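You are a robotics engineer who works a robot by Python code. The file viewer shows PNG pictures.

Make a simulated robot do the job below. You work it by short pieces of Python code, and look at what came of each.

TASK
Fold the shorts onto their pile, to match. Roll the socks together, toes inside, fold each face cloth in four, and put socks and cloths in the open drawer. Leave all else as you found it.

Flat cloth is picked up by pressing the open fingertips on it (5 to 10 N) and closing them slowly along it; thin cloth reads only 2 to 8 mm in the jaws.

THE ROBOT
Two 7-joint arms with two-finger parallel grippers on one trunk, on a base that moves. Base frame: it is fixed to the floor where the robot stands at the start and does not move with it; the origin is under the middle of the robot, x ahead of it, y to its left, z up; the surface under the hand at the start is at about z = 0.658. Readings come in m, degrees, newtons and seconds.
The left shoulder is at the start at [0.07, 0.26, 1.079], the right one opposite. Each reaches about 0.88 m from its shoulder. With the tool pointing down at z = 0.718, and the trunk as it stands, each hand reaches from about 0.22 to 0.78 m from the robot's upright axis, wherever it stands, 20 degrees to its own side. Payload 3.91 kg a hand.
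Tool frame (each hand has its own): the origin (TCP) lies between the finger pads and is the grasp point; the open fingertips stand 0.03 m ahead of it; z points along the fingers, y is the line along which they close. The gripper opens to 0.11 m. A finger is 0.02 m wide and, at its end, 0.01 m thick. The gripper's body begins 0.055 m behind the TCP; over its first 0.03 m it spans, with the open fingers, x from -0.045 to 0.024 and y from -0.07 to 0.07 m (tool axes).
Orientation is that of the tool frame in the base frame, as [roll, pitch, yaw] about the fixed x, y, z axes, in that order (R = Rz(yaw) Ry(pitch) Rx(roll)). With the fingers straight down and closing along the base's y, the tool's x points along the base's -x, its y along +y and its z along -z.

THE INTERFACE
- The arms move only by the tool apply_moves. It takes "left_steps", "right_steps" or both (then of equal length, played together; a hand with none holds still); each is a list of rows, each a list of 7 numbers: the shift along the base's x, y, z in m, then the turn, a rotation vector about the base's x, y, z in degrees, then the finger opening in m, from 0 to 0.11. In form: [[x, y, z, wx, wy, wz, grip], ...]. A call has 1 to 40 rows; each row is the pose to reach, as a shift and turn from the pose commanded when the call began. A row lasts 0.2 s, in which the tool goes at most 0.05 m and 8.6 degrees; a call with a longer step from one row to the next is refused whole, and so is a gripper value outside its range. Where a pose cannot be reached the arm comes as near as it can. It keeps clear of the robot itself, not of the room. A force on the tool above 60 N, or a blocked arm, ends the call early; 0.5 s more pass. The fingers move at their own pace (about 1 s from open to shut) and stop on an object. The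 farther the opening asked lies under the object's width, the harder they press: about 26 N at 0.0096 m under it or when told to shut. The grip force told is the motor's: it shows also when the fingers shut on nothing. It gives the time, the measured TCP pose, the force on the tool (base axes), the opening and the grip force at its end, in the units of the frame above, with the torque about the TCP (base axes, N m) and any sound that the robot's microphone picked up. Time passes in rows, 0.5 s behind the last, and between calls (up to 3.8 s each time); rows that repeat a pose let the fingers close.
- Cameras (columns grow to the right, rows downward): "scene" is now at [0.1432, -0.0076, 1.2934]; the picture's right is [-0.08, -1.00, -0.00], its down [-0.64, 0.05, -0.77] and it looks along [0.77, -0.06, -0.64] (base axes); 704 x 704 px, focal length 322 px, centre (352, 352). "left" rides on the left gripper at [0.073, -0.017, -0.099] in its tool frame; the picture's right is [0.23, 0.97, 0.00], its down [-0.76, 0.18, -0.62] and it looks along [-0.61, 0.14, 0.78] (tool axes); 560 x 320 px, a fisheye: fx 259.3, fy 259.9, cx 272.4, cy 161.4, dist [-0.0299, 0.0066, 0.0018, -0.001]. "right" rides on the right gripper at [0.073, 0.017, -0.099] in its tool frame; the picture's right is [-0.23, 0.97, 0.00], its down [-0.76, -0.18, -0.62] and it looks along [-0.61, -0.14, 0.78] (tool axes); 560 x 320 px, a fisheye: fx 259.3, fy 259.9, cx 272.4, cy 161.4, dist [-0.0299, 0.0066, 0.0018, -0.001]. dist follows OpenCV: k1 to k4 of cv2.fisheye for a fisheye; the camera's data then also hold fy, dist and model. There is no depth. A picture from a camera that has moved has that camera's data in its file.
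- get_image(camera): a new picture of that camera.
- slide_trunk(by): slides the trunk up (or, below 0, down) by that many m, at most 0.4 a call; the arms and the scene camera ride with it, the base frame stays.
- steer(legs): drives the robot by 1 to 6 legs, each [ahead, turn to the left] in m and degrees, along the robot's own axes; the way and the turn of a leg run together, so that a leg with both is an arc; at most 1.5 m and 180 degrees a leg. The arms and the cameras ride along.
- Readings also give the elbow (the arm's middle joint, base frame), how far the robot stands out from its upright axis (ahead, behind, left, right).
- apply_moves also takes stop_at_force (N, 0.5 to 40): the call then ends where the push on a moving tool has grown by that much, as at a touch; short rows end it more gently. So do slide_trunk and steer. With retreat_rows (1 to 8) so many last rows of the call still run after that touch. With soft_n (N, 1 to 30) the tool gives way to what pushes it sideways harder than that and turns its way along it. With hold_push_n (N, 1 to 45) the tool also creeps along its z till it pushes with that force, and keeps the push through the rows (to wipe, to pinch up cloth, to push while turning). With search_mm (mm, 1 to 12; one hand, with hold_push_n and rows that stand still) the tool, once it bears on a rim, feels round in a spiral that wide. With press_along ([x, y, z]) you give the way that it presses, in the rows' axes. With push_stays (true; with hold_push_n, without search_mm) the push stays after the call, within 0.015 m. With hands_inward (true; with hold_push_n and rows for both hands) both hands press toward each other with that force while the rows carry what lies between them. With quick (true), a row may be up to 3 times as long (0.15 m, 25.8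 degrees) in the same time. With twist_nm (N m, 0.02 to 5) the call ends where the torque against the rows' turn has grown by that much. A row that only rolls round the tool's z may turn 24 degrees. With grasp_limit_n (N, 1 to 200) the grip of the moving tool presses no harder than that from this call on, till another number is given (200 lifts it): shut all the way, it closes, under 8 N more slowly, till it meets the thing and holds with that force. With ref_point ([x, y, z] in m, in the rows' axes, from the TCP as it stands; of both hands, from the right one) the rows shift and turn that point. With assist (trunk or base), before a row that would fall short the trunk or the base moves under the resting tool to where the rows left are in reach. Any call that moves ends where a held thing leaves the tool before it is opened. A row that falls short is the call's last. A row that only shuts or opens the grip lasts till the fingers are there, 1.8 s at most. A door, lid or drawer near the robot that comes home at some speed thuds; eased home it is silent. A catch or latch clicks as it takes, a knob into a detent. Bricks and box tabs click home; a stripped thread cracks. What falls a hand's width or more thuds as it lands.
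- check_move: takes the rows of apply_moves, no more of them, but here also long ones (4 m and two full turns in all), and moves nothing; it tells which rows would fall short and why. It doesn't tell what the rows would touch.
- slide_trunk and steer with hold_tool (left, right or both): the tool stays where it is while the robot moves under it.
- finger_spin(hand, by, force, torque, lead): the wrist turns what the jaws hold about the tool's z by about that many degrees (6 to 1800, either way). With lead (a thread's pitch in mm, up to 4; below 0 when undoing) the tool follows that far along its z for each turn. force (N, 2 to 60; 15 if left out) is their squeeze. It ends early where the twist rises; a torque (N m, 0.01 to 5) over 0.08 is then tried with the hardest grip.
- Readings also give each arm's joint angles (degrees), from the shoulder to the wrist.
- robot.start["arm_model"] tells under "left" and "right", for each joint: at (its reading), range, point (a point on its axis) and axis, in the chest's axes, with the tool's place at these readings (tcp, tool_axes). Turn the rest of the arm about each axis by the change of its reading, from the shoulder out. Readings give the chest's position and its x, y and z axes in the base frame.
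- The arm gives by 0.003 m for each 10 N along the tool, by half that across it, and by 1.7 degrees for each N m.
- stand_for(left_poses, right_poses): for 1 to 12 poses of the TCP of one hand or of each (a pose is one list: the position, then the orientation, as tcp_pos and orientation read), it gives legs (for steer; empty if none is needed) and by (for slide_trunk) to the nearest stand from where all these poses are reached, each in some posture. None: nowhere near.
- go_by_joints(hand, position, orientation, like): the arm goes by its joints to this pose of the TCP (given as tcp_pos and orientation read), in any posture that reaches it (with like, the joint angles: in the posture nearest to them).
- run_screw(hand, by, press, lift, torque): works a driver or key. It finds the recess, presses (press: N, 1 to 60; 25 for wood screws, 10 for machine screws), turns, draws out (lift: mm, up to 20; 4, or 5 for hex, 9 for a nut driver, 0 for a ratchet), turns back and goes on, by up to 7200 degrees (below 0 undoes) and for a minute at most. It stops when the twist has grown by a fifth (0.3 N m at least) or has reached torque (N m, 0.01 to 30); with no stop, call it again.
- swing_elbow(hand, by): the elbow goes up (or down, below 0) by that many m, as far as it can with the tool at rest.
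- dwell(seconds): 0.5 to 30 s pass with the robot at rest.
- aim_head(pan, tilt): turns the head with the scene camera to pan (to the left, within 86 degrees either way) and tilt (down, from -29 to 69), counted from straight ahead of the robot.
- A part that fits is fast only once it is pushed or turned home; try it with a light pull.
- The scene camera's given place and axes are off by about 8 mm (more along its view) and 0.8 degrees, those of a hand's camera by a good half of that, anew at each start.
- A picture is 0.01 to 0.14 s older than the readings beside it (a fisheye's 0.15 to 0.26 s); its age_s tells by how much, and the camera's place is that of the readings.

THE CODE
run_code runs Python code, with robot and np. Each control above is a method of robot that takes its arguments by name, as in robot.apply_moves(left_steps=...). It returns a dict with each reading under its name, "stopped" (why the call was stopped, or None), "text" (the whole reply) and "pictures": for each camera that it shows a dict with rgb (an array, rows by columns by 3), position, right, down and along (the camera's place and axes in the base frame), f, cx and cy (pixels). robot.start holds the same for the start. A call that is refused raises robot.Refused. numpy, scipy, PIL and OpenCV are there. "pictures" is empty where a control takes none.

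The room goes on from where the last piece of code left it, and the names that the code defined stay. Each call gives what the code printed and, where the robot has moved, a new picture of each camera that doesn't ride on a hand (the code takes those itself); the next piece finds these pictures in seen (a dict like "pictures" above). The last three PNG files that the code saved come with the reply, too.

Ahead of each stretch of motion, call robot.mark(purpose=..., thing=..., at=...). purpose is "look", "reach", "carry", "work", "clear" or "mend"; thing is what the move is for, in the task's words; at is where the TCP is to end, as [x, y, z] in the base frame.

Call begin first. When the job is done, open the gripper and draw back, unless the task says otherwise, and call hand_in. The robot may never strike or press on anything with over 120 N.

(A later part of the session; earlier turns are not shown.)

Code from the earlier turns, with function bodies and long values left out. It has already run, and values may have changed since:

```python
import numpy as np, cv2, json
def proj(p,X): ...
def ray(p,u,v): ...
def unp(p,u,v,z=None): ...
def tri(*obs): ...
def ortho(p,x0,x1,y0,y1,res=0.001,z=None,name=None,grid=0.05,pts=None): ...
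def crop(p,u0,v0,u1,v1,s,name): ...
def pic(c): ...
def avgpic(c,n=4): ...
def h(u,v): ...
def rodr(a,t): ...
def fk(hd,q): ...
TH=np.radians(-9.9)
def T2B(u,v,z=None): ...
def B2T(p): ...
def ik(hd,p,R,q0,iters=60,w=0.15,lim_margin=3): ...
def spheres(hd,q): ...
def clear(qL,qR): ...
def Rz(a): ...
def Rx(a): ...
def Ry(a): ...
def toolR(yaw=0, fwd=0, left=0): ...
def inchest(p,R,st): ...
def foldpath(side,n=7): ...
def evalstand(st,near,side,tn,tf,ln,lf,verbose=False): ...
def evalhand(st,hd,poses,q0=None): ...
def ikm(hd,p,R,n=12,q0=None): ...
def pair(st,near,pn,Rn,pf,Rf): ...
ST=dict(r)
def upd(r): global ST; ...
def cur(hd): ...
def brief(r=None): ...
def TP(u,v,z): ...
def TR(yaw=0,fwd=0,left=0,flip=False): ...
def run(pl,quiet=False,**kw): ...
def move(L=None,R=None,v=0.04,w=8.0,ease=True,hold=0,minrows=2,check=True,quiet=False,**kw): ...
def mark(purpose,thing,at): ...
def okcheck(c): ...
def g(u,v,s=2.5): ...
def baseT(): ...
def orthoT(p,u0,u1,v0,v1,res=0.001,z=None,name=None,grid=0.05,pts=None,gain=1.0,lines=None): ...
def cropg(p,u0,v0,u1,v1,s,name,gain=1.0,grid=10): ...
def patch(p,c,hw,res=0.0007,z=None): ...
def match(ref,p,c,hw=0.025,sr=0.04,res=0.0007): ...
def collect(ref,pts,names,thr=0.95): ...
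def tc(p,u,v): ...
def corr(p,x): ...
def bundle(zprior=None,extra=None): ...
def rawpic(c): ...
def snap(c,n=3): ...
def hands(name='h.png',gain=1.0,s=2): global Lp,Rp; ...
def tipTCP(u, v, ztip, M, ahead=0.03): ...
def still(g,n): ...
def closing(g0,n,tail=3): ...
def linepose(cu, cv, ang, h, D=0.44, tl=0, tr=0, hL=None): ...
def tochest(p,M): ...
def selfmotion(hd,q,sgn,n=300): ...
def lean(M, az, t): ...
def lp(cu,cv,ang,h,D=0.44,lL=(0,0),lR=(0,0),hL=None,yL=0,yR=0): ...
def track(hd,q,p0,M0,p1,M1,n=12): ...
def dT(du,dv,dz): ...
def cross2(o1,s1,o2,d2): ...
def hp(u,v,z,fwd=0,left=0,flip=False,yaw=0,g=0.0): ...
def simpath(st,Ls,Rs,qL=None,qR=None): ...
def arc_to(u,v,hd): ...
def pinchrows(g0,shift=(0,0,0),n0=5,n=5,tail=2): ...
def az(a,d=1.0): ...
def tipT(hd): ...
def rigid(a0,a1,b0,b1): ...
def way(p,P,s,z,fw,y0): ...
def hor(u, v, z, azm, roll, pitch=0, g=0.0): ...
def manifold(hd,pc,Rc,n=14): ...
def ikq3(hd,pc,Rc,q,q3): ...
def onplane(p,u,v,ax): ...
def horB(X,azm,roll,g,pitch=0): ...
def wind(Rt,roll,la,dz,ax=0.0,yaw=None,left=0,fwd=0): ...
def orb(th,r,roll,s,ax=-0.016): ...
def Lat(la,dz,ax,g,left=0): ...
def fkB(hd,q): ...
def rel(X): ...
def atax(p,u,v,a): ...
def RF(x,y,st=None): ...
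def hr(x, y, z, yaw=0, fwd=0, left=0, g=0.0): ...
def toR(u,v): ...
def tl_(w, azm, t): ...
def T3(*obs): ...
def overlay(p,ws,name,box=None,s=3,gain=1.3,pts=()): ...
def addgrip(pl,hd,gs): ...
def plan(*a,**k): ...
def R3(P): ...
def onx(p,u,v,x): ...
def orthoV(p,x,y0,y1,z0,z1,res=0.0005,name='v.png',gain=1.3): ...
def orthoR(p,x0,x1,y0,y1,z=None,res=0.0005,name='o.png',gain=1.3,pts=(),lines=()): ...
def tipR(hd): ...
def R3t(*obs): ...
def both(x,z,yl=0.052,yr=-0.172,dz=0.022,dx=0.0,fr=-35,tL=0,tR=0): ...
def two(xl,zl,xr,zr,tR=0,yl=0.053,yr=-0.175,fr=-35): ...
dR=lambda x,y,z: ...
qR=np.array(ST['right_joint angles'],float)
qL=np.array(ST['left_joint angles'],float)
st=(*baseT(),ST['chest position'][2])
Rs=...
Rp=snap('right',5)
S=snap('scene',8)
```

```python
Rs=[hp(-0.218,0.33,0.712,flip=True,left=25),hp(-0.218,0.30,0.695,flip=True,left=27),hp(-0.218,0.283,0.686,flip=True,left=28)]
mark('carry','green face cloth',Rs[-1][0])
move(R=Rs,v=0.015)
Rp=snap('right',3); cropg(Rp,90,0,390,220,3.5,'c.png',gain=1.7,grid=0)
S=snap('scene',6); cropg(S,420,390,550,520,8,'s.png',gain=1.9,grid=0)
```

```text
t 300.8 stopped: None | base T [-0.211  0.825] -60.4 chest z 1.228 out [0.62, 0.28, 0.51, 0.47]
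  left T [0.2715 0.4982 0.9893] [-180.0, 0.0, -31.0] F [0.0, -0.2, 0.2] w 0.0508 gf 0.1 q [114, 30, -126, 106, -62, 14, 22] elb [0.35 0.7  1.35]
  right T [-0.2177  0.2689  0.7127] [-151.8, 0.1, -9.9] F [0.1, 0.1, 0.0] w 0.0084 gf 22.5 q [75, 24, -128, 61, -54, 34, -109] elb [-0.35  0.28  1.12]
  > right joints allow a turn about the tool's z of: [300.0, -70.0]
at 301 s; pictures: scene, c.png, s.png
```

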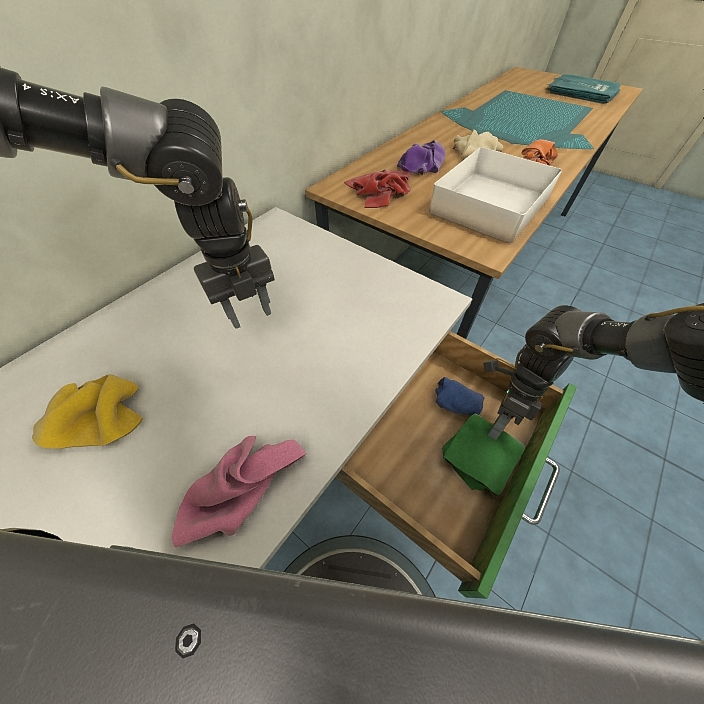

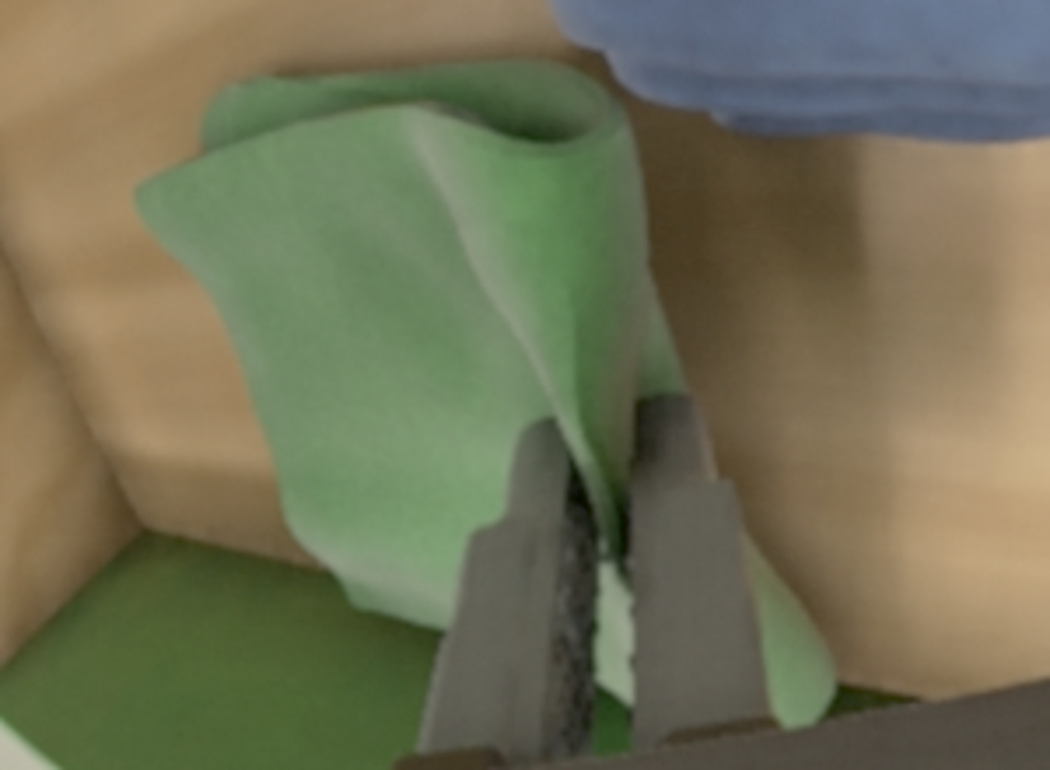

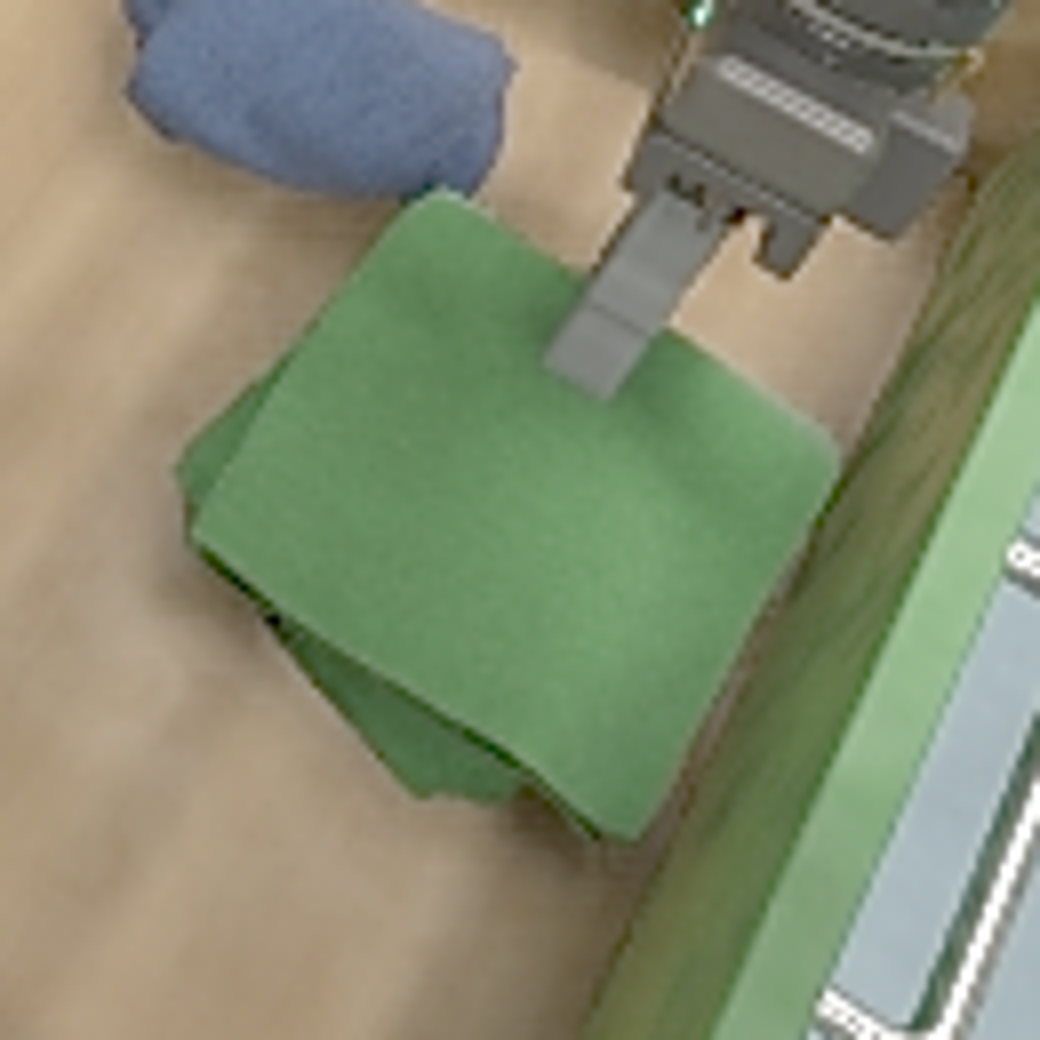

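```python
S=snap('scene',10)
orthoT(S,-0.32,-0.10,0.20,0.46,res=0.00025,z=0.668,name='o1.png',gain=1.9)
orthoT(Rp,-0.32,-0.10,0.20,0.46,res=0.00025,z=0.668,name='o2.png',gain=1.9)
```

```text
at 301 s; pictures: o1.png, o2.png
```

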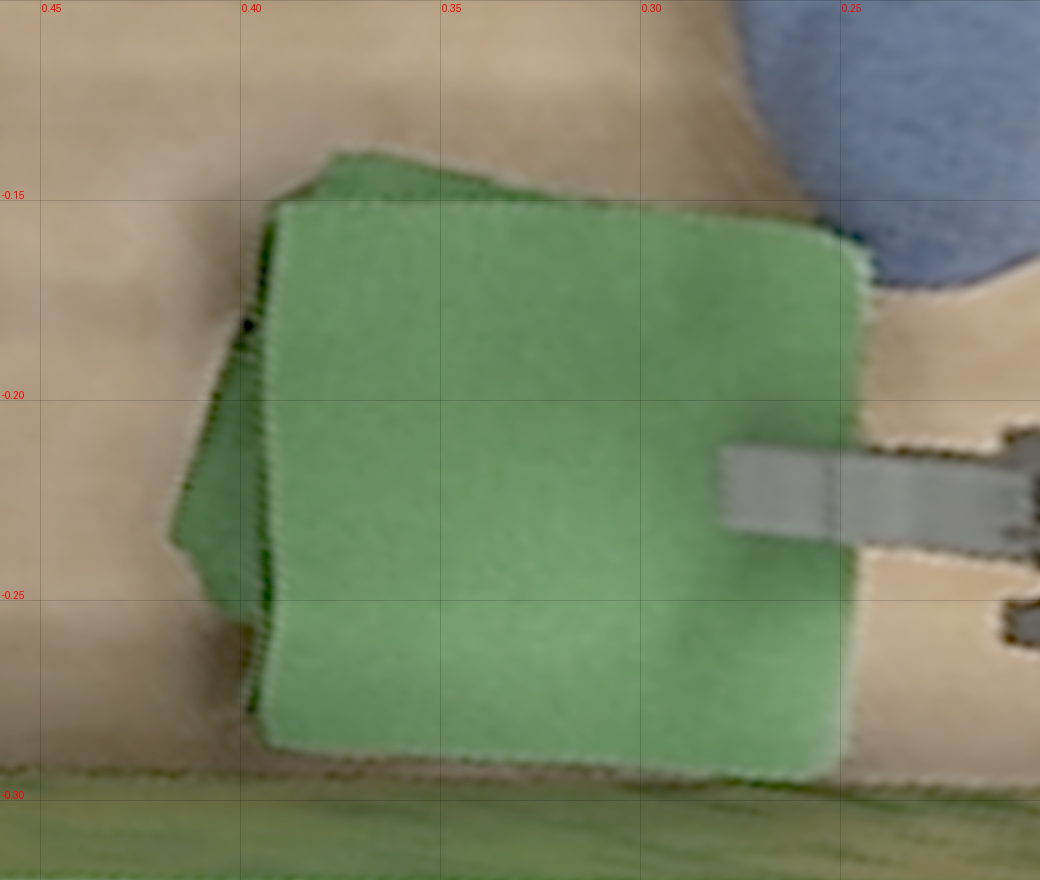

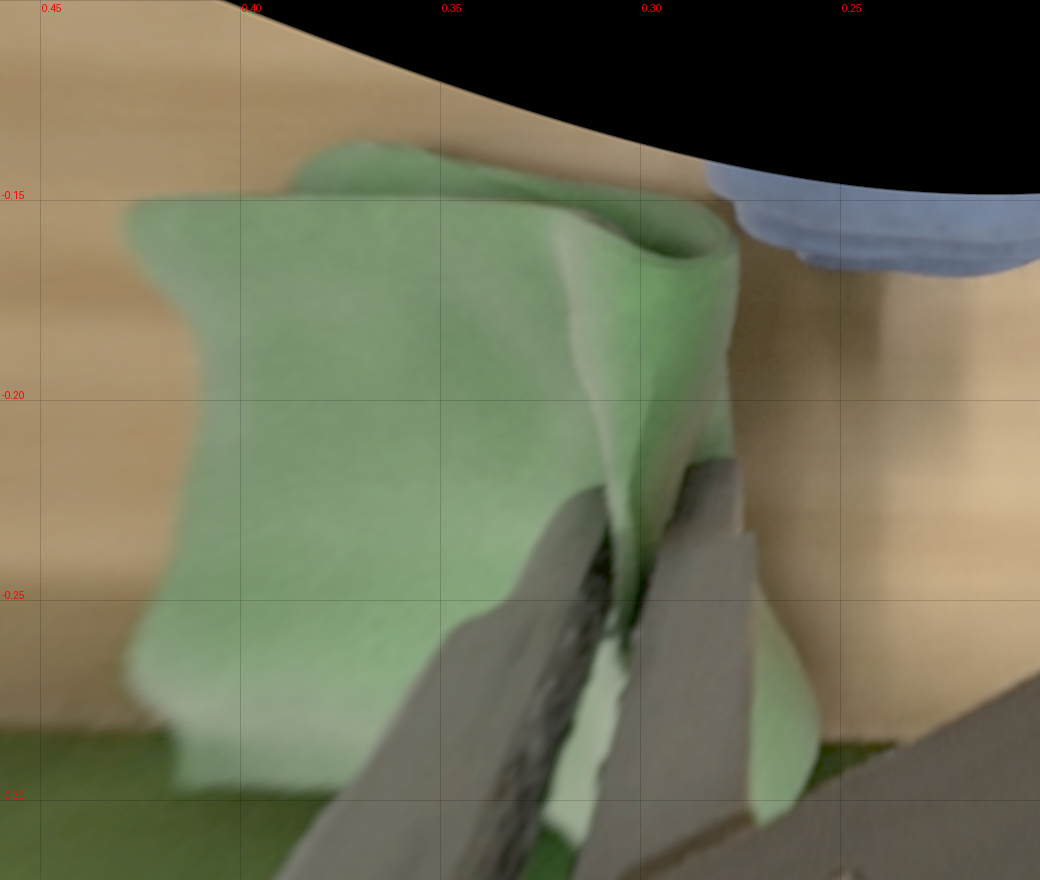

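```python
qR=np.array(ST['right_joint angles'],float); qL=np.array(ST['left_joint angles'],float); st=(*baseT(),ST['chest position'][2])
def dw(v,z,l,u=-0.213,g=0.0): return hp(u,v,z,flip=True,left=l,g=g)
up=[dw(0.33,0.74,28,-0.217),dw(0.41,0.81,32),dw(0.50,0.875,42),dw(0.58,0.885,48),dw(0.618,0.85,48),dw(0.615,0.80,46)]
sw=[dw(0.59,0.786,45),dw(0.555,0.778,43),dw(0.52,0.745,41),dw(0.497,0.702,38),dw(0.47,0.688,35),dw(0.42,0.686,32)]
simpath(st,[None]*12,up+sw,qL,qR)
print(robot.check_move(**plan(R=up+sw,v=0.04))['text'][:400])
```

```text
r [80, 32, -121, 83, -57, 23, -98] e0.000/0 d0.537 elb[-0.39  0.26  1.15] [0.42  0.225]
 r [83, 37, -114, 106, -60, 19, -83] e0.000/0 d0.455 elb[-0.42  0.26  1.18] [0.366 0.206]
 r [83, 39, -108, 121, -59, 24, -68] e0.000/0 d0.390 elb[-0.44  0.26  1.18] [0.337 0.14 ]
 r [78, 37, -106, 130, -53, 19, -58] e0.000/0 d0.350 elb[-0.42  0.26  1.15] [0.334 0.073]
 r [72, 33, -108, 130, -51, 11, -58] e0.000/0 d0.350 elb[-0.4   0.27  1.11] [0.347 0.04 ]
 r [67, 31, -111, 124, -51, 7, -65] e0.000/0 d0.379 elb[-0.4   0.28  1.09] [0.364 0.041]
 r [68, 32, -112, 120, -52, 9, -69] e0.000/0 d0.398 elb[-0.41  0.28  1.09] [0.367 0.063]
 r [70, 33, -112, 116, -53, 12, -73] e0.000/0 d0.416 elb[-0.41  0.28  1.1 ] [0.368 0.092]
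 r [69, 33, -114, 107, -53, 14, -80] e0.000/0 d0.452 elb[-0.41  0.28  1.1 ] [0.383 0.122]
 r [67, 31, -116, 99, -52, 13, -86] e0.000/0 d0.485 elb[-0.4   0.29  1.08] [0.398 0.139]
 r [67, 30, -117, 95, -52, 12, -89] e0.000/0 d0.501 elb[-0.4   0.28  1.08] [0.403 0.157]
 r [70, 30, -118, 89, -53, 15, -93] e0.000/0 d0.522 elb[-0.39  0.28  1.1 ] [0.41  0.197]
every row is in reach
at 301 s; pictures: scene
```

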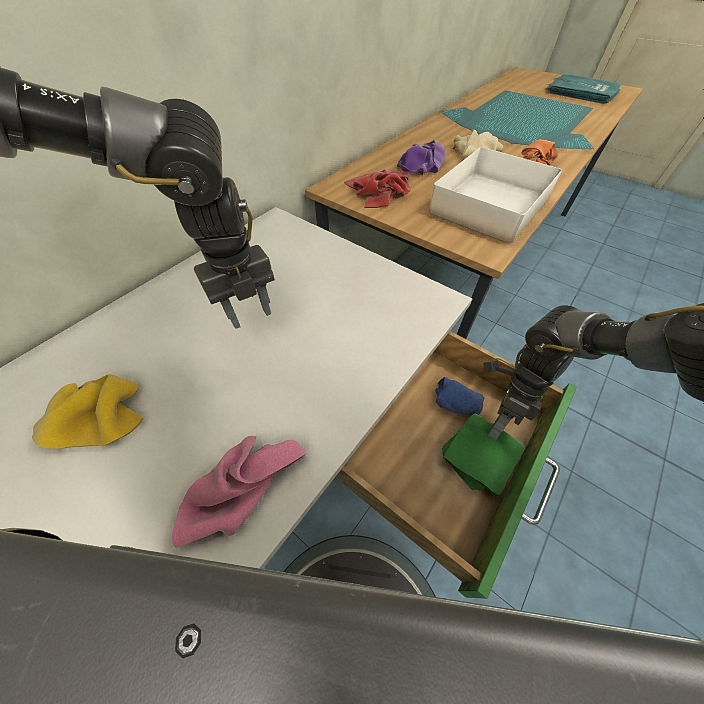

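```python
mark('mend','green face cloth',up[-1][0])
move(R=up[:-1]+[dw(0.617,0.83,47)],v=0.035)
Rp=snap('right',2); cropg(Rp,90,0,390,220,3.5,'c.png',gain=1.7,grid=0)
S=snap('scene',2); cropg(S,380,470,540,630,6,'s.png',gain=1.7,grid=0)
```

```text
t 304.1 stopped: None | base T [-0.211  0.825] -60.4 chest z 1.2276 out [0.59, 0.28, 0.51, 0.51]
  left T [0.2714 0.4983 0.9894] [-180.0, 0.0, -31.0] F [-0.2, -0.2, 0.0] w 0.0508 gf 0.1 q [114, 30, -126, 106, -62, 14, 22] elb [0.35 0.7  1.35]
  right T [-0.2133  0.5951  0.8505] [-132.9, 0.0, -10.2] F [0.1, -0.3, -0.3] w 0.008 gf 21.6 q [71, 32, -111, 128, -50, 9, -61] elb [-0.4   0.28  1.11]
  > right joints allow a turn about the tool's z of: [230.0, -110.0]
at 305 s; pictures: scene, c.png, s.png
```

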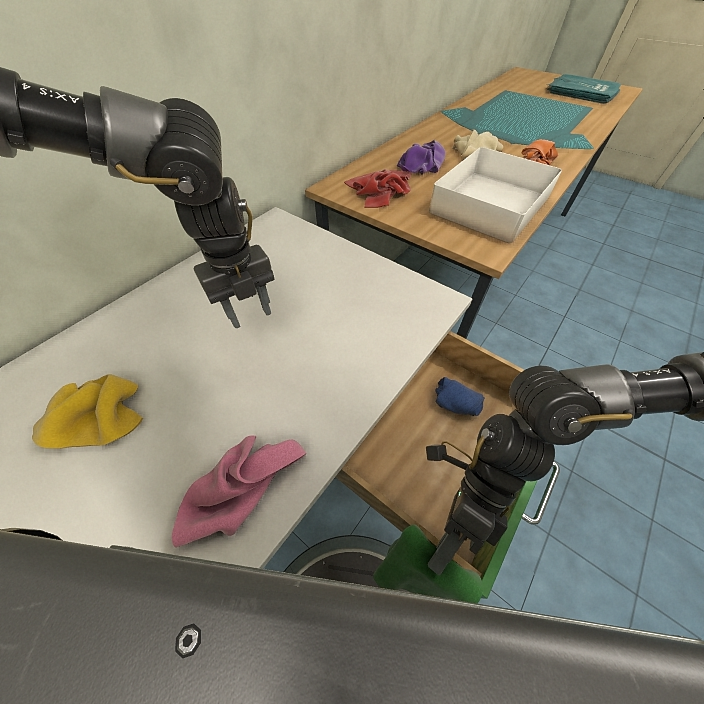

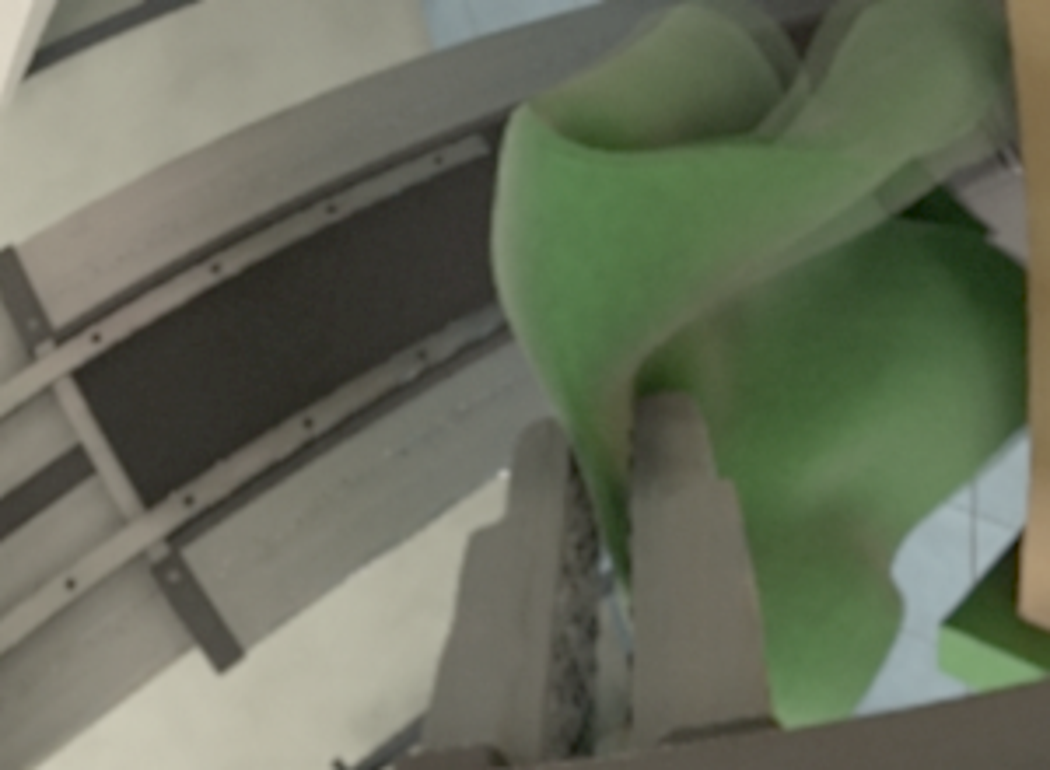

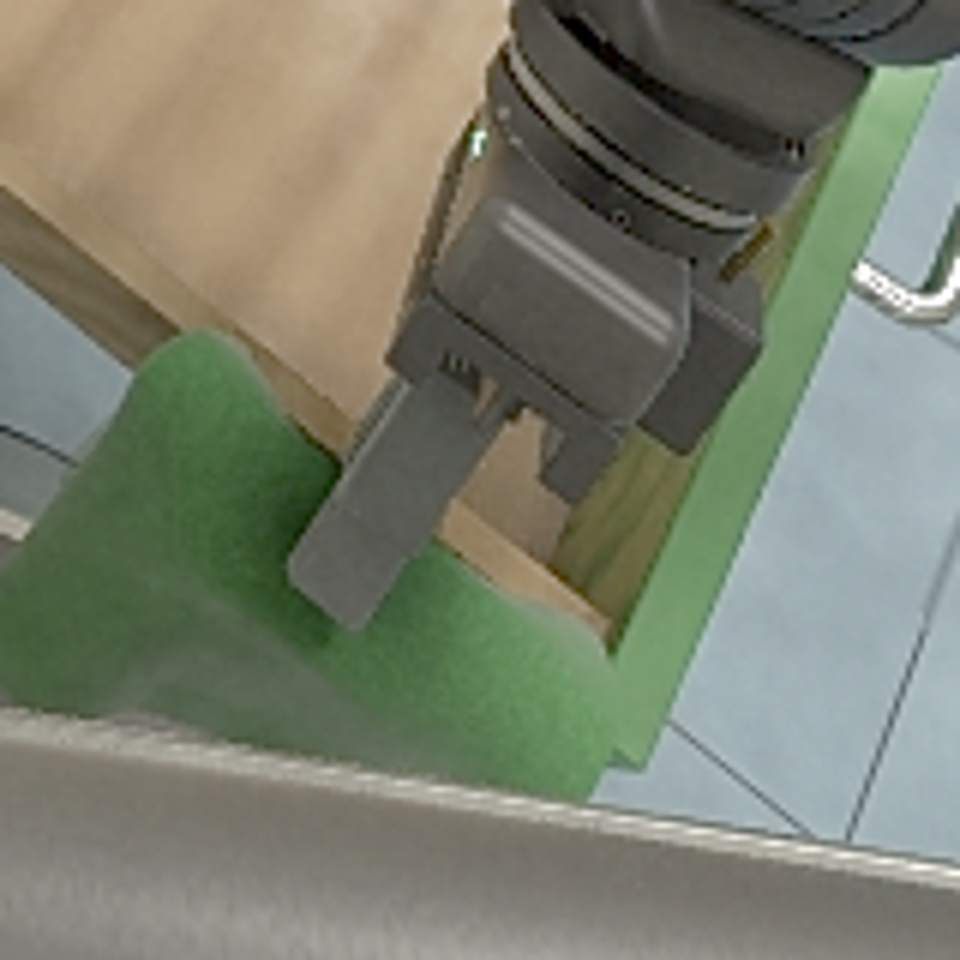

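```python
R0=snap('right',2); cropg(R0,160,0,460,220,3.5,'c0.png',gain=1.7,grid=0)
Rs=[dw(0.618,0.797,46),dw(0.595,0.786,45),dw(0.555,0.778,43),dw(0.52,0.745,41),dw(0.5,0.708,38)]
mark('carry','green face cloth',Rs[-1][0])
move(R=Rs,v=0.016)
Rp=snap('right',2); cropg(Rp,90,0,390,220,3.5,'c.png',gain=1.7,grid=0)
S=snap('scene',4); cropg(S,380,450,540,610,6,'s.png',gain=1.7,grid=0)
```

```text
t 310.0 stopped: None | base T [-0.211  0.825] -60.4 chest z 1.2275 out [0.59, 0.28, 0.51, 0.51]
  left T [0.2714 0.4982 0.9893] [-180.0, 0.0, -31.0] F [-0.3, -0.2, 0.1] w 0.0508 gf 0.0 q [114, 30, -126, 106, -62, 14, 22] elb [0.35 0.7  1.35]
  right T [-0.2128  0.482   0.7312] [-142.0, 0.2, -9.6] F [0.2, 0.0, 0.0] w 0.008 gf 21.2 q [68, 31, -118, 101, -50, 13, -85] elb [-0.4   0.28  1.09]
  > right joints allow a turn about the tool's z of: [260.0, -90.0]
at 310 s; pictures: scene, c0.png, c.png, s.png
```

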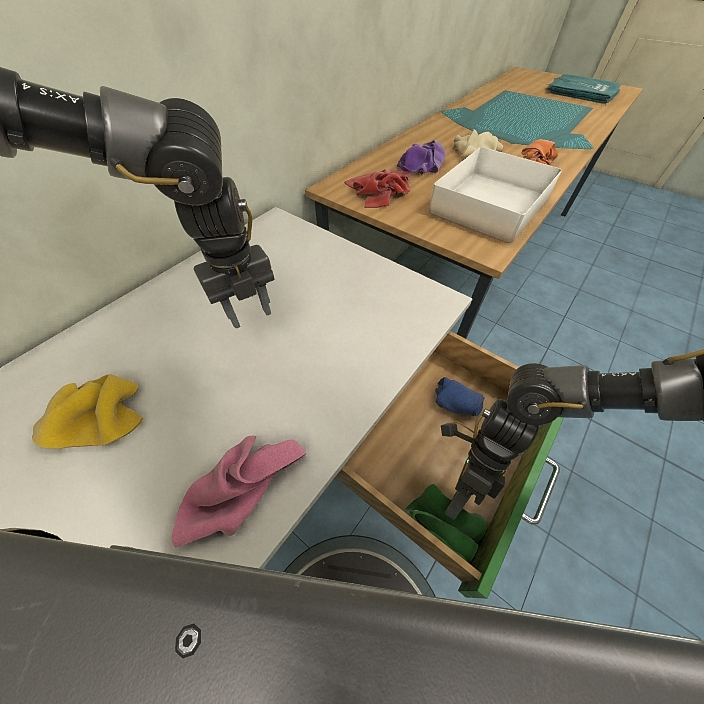

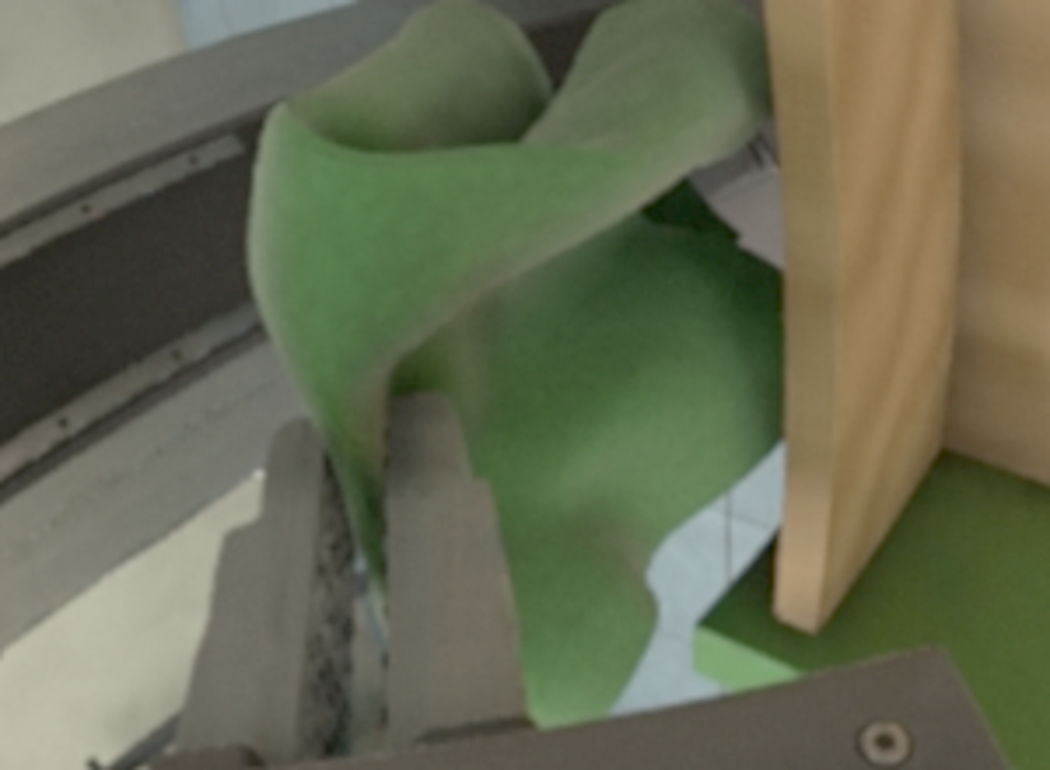

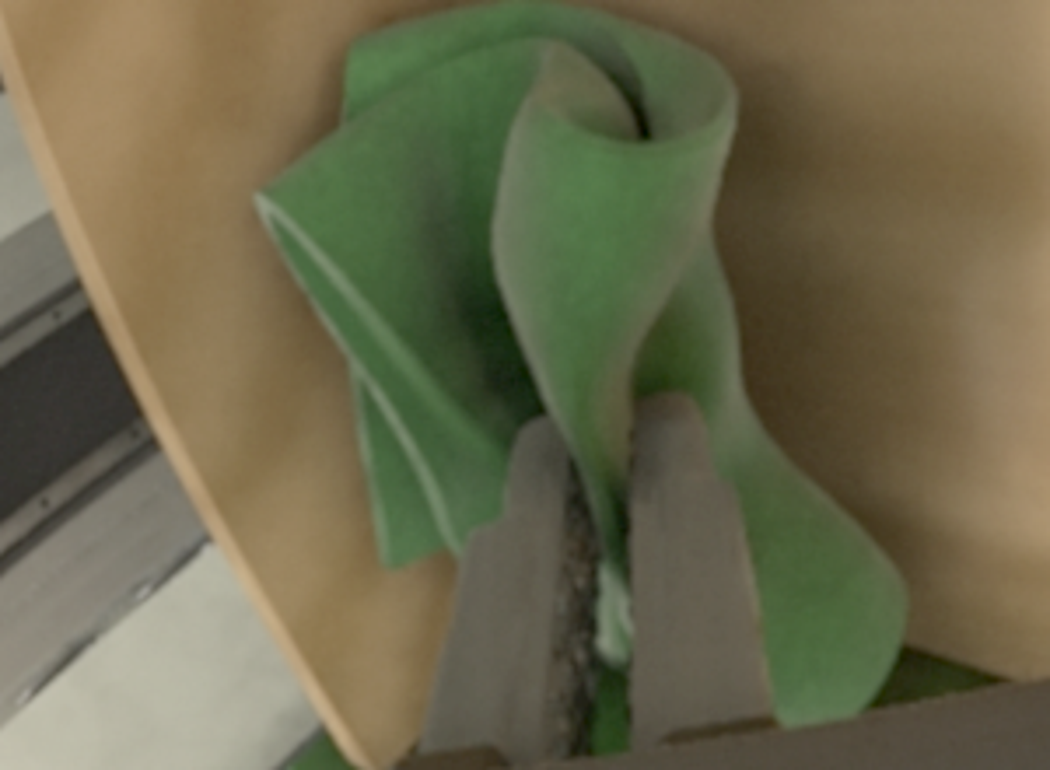

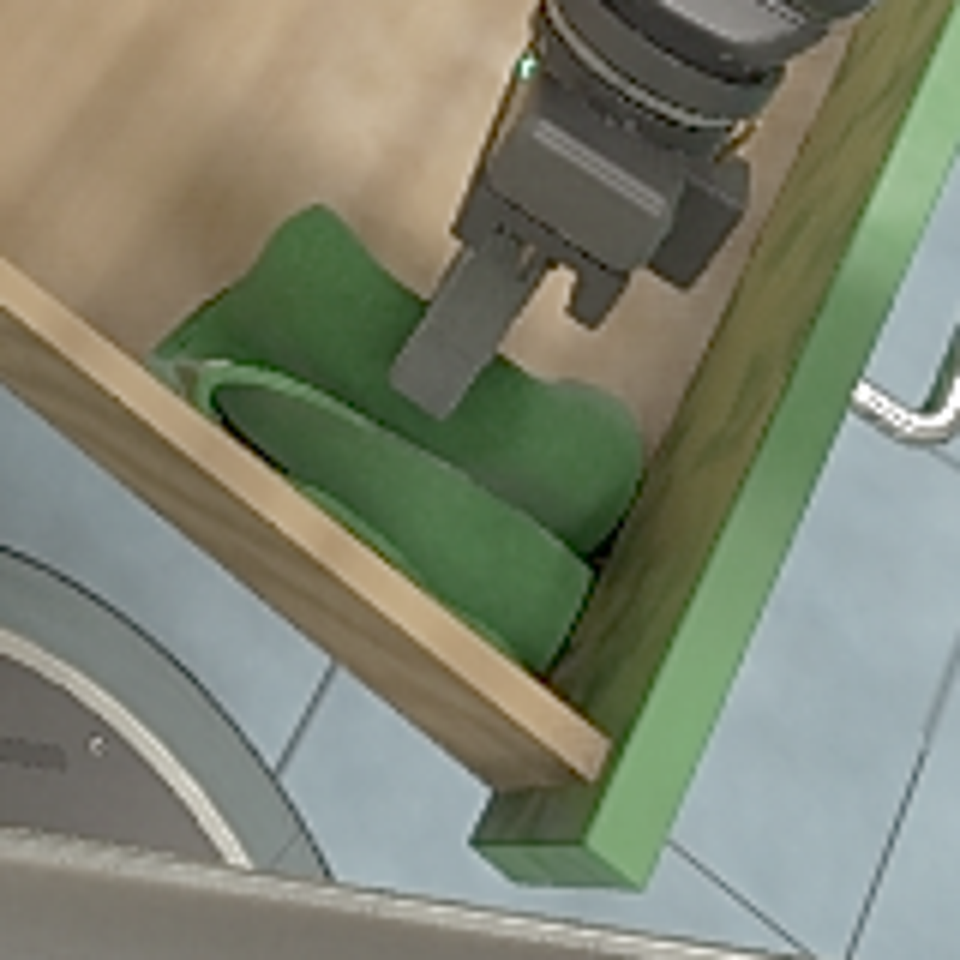

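```python
Rs=[dw(0.475,0.70,36),dw(0.44,0.692,33),dw(0.40,0.688,31,-0.215)]
mark('carry','green face cloth',Rs[-1][0])
move(R=Rs,v=0.016)
Rp=snap('right',2); cropg(Rp,90,0,390,220,3.5,'c.png',gain=1.7,grid=0)
S=snap('scene',4); cropg(S,390,430,550,590,6,'s.png',gain=1.7,grid=0)
```

```text
t 312.6 stopped: None | base T [-0.211  0.825] -60.4 chest z 1.2275 out [0.59, 0.28, 0.51, 0.51]
  left T [0.2714 0.4982 0.9893] [-180.0, 0.0, -31.0] F [-0.2, -0.2, 0.0] w 0.0508 gf 0.1 q [114, 30, -126, 106, -62, 14, 22] elb [0.35 0.7  1.35]
  right T [-0.215   0.3844  0.7147] [-149.0, -0.2, -9.9] F [0.3, 0.3, 0.0] w 0.008 gf 21.6 q [72, 30, -120, 87, -52, 17, -95] elb [-0.39  0.28  1.11]
  > right joints allow a turn about the tool's z of: [280.0, -90.0]
at 313 s; pictures: scene, c.png, s.png
```

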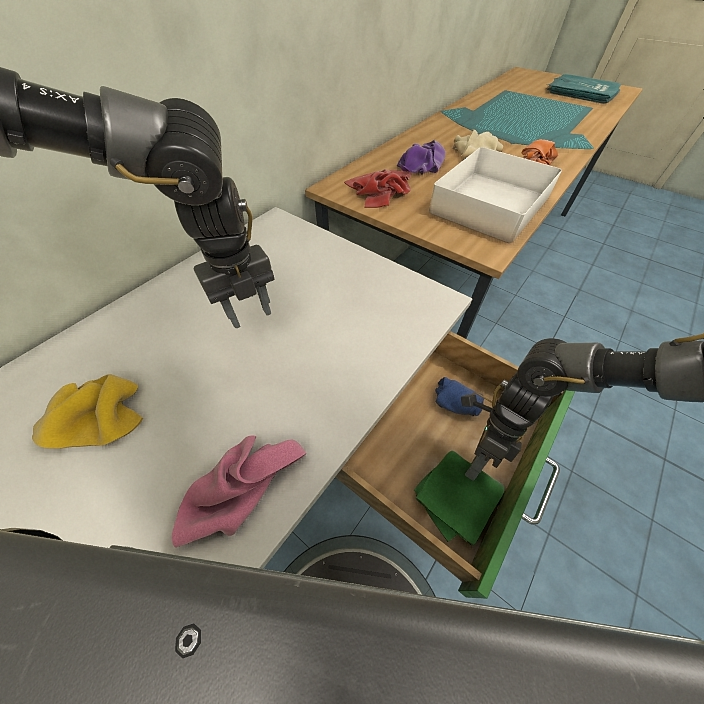

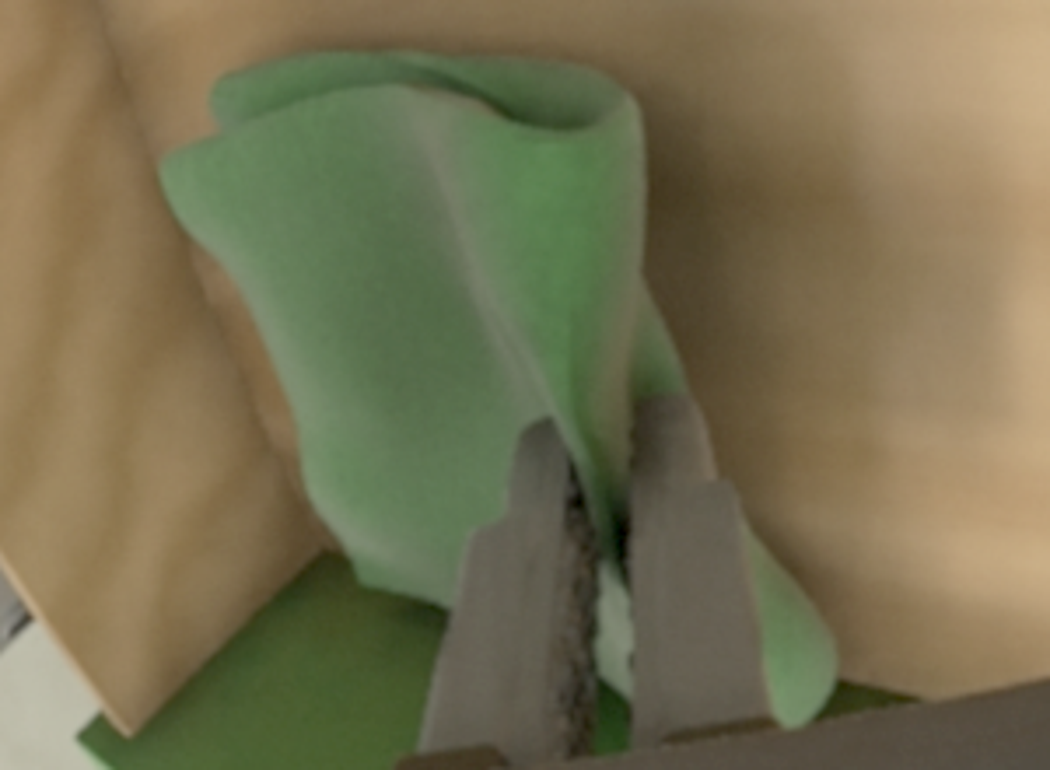

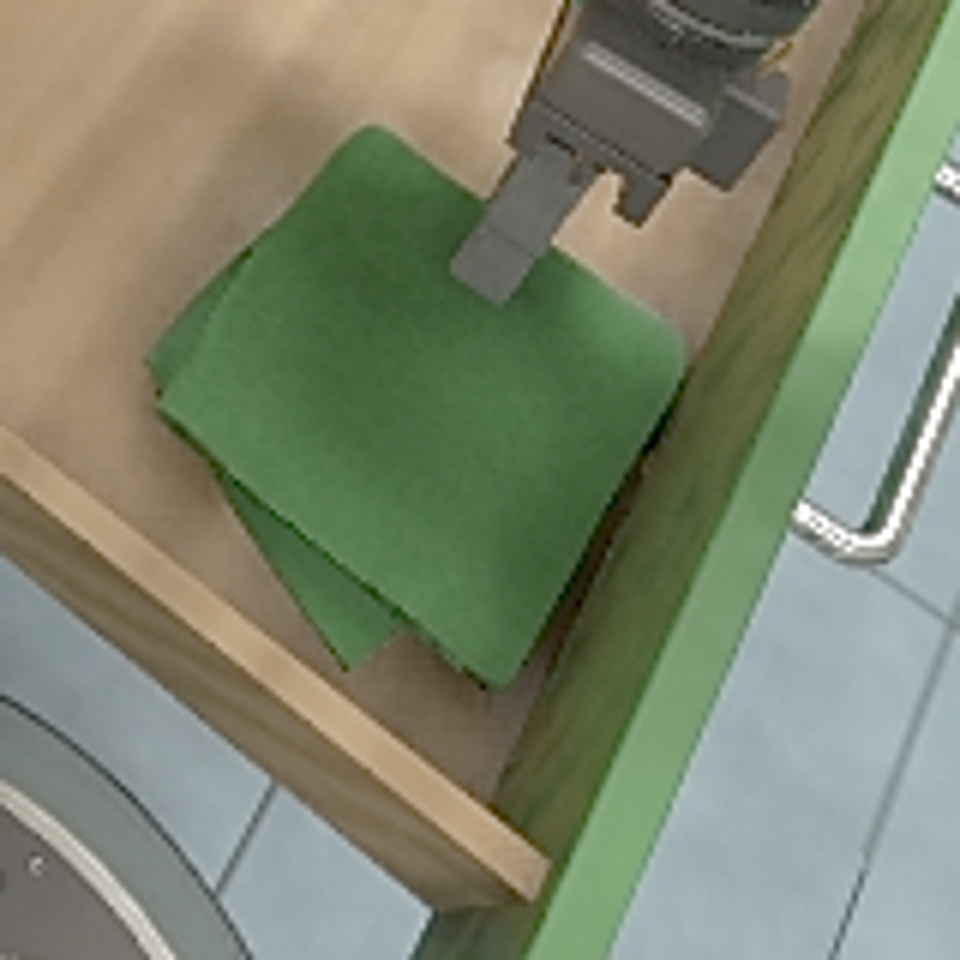

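```python
S=snap('scene',12); Rp=snap('right',5)
orthoT(S,-0.32,-0.10,0.32,0.58,res=0.00025,z=0.664,name='o1.png',gain=2.0)
cropg(S,405,470,495,560,11,'s.png',gain=2.2,grid=0)
cropg(Rp,130,0,350,220,5,'c.png',gain=1.5,grid=0)
```

```text
at 313 s; pictures: o1.png, s.png, c.png
```

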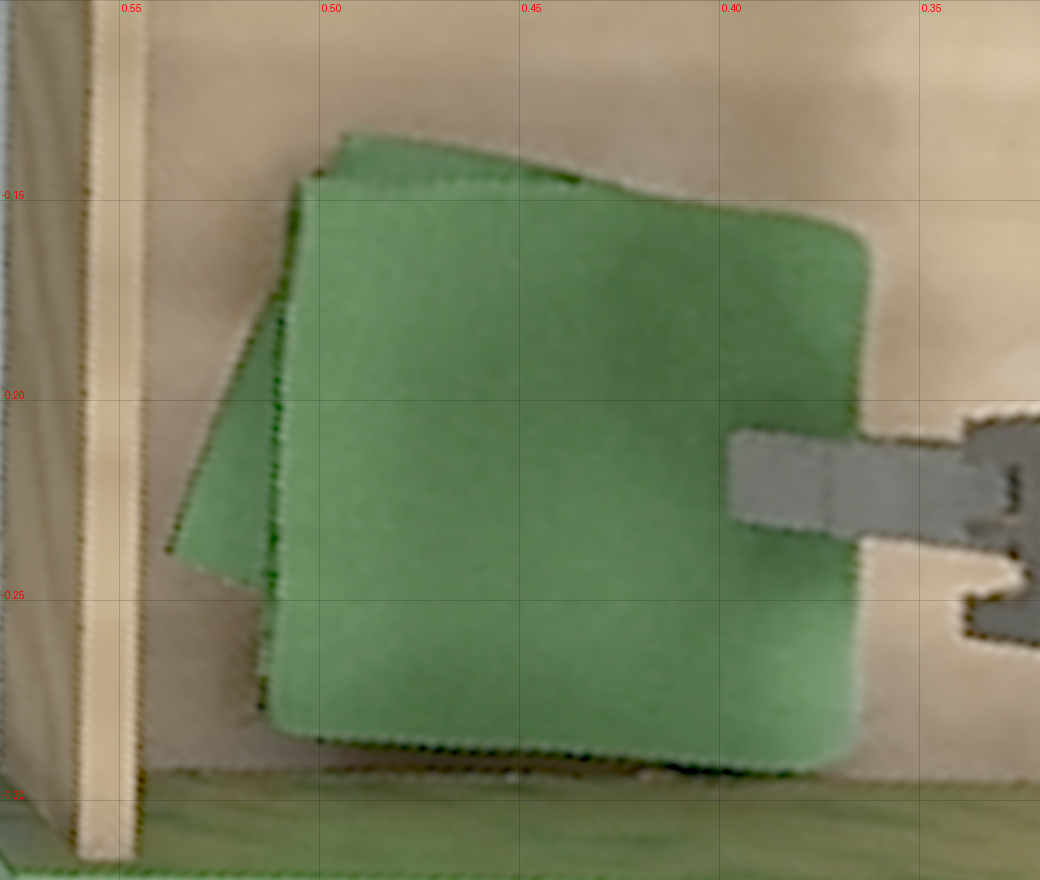

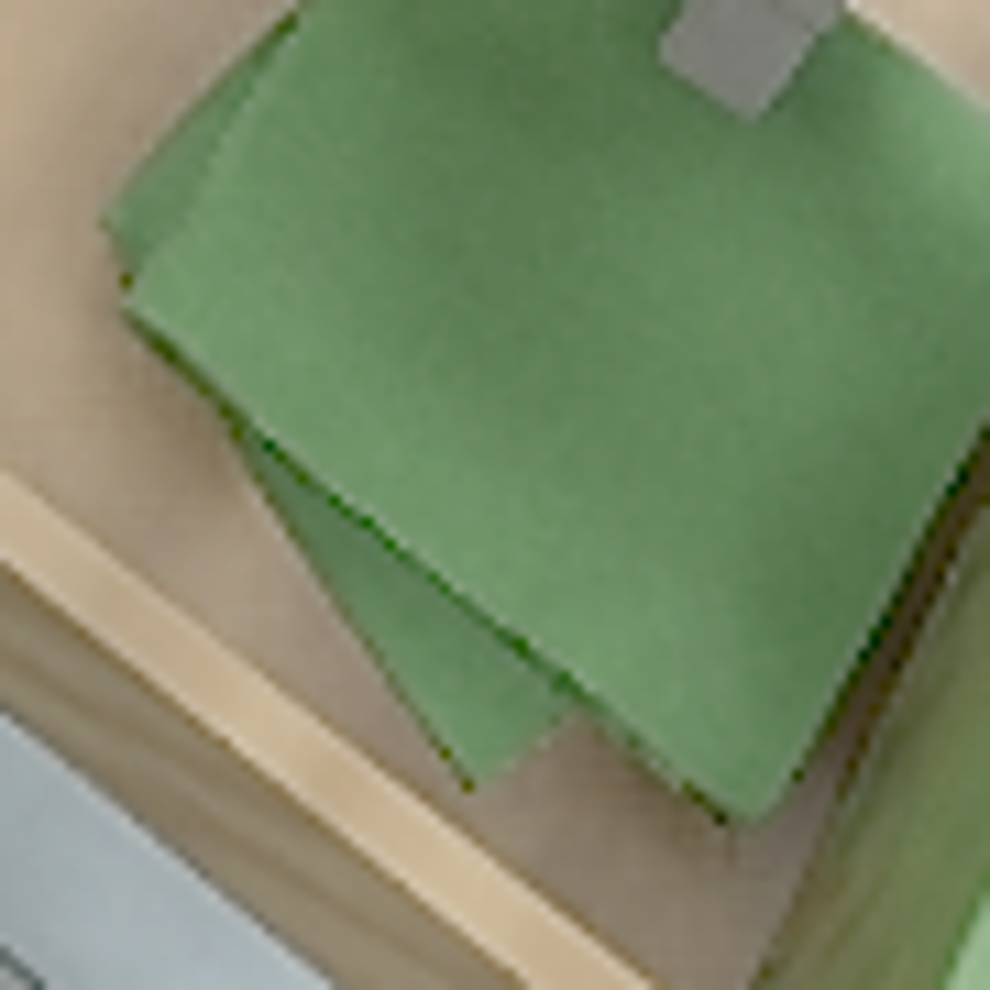

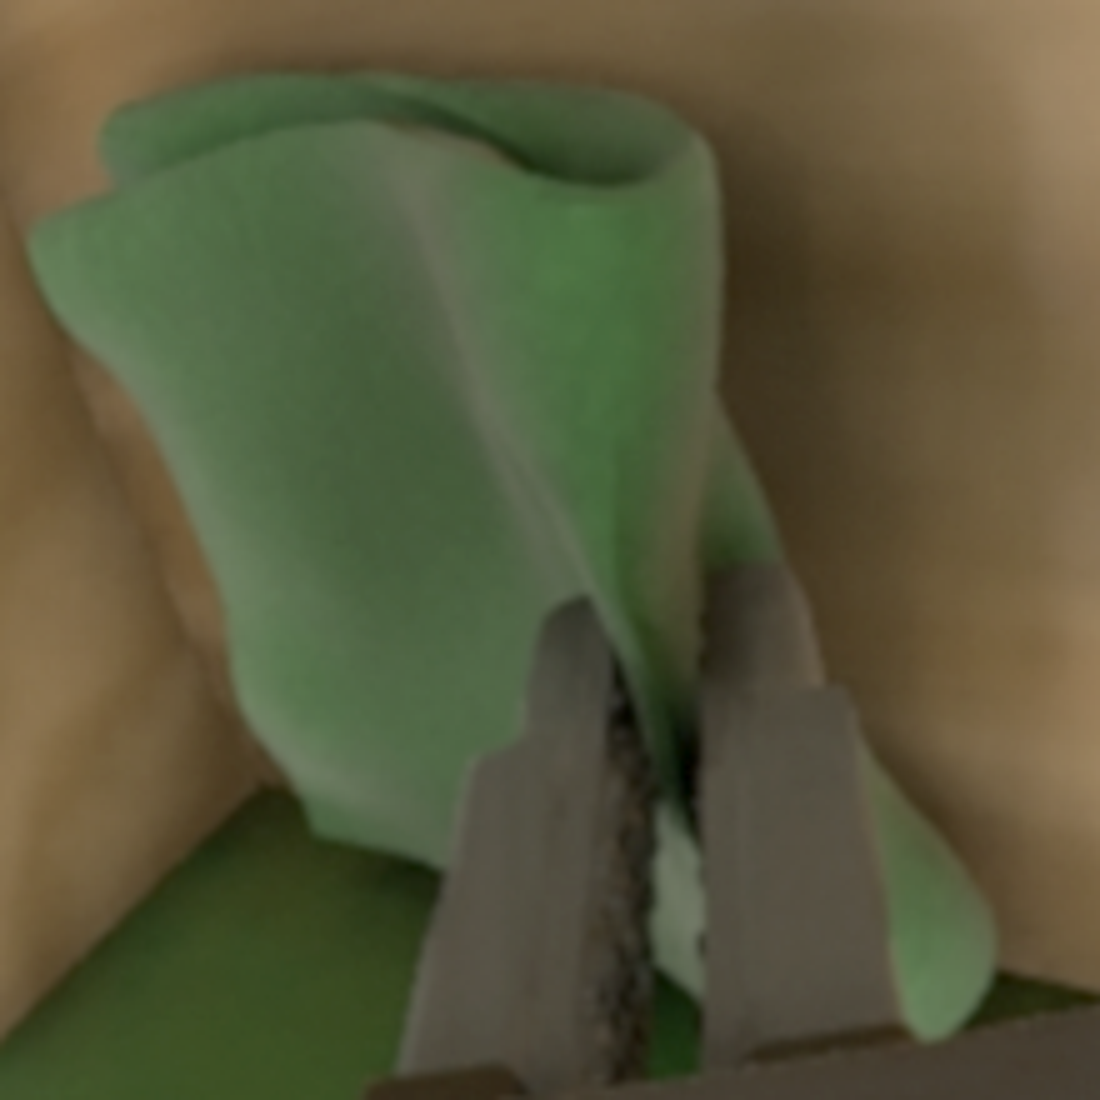

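```python
brief()
qR=np.array(ST['right_joint angles'],float); qL=np.array(ST['left_joint angles'],float); st=(*baseT(),ST['chest position'][2])
print(tipR('right'),tipR('left'))
Rs=[dw(0.42,0.76,22,-0.213),hp(-0.19,0.42,0.87,flip=True,yaw=-30,left=10),hr(0.45,-0.13,0.96,yaw=-25),hr(0.46,-0.08,1.04,yaw=-90)]
Ls=[hr(0.51,0.255,0.965,yaw=50,fwd=-8,g=0.04),hr(0.50,0.23,0.97,yaw=65,fwd=-25,g=0.04),hr(0.48,0.19,0.975,yaw=80,fwd=-45,g=0.04),hr(0.46,0.13,0.97,yaw=90,fwd=-65,g=0.04)]
simpath(st,Ls,Rs,qL,qR)
pl=plan(Ls,Rs); print(len(pl['left_steps']),robot.check_move(**pl)['text'][:400])
```

```text
t 312.6 stopped: None | base T [-0.211  0.825] -60.4 chest z 1.2275 out [0.59, 0.28, 0.51, 0.51]
  left T [0.2714 0.4982 0.9893] [-180.0, 0.0, -31.0] F [-0.2, -0.2, 0.0] w 0.0508 gf 0.1 q [114, 30, -126, 106, -62, 14, 22] elb [0.35 0.7  1.35]
  right T [-0.215   0.3844  0.7147] [-149.0, -0.2, -9.9] F [0.3, 0.3, 0.0] w 0.008 gf 21.6 q [72, 30, -120, 87, -52, 17, -95] elb [-0.39  0.28  1.11]
  > right joints allow a turn about the tool's z of: [280.0, -90.0]
[ 0.3676 -0.2129  0.689 ] [0.5223 0.2585 0.9593]
 l [113, 34, -124, 104, -62, 21, 28] e0.000/0 d0.462 elb[0.37 0.72 1.34] r [79, 34, -117, 109, -57, 3, -79] e0.000/0 d0.441 elb[-0.41  0.26  1.15] [0.389 0.178]
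 l [108, 41, -118, 101, -56, 31, 39] e0.000/0 d0.476 elb[0.39 0.75 1.31] r [92, 34, -110, 131, -66, -7, -27] e0.000/0 d0.345 elb[-0.41  0.26  1.23] [0.358 0.171]
 l [97, 52, -109, 107, -41, 31, 54] e0.000/0 d0.455 elb[0.42 0.81 1.25] r [105, 20, -105, 117, -75, 8, 32] e0.000/0 d0.404 elb[-0.31  0.28  1.31] [0.247 0.213]
 l [80, 57, -103, 114, -18, 24, 61] e0.000/0 d0.429 elb[0.42 0.85 1.18] r [111, 13, -97, 110, -81, 18, 97] e0.000/0 d0.431 elb[-0.28  0.3   1.36] [0.203 0.192]
23 every row is in reach
at 313 s; pictures: scene
```

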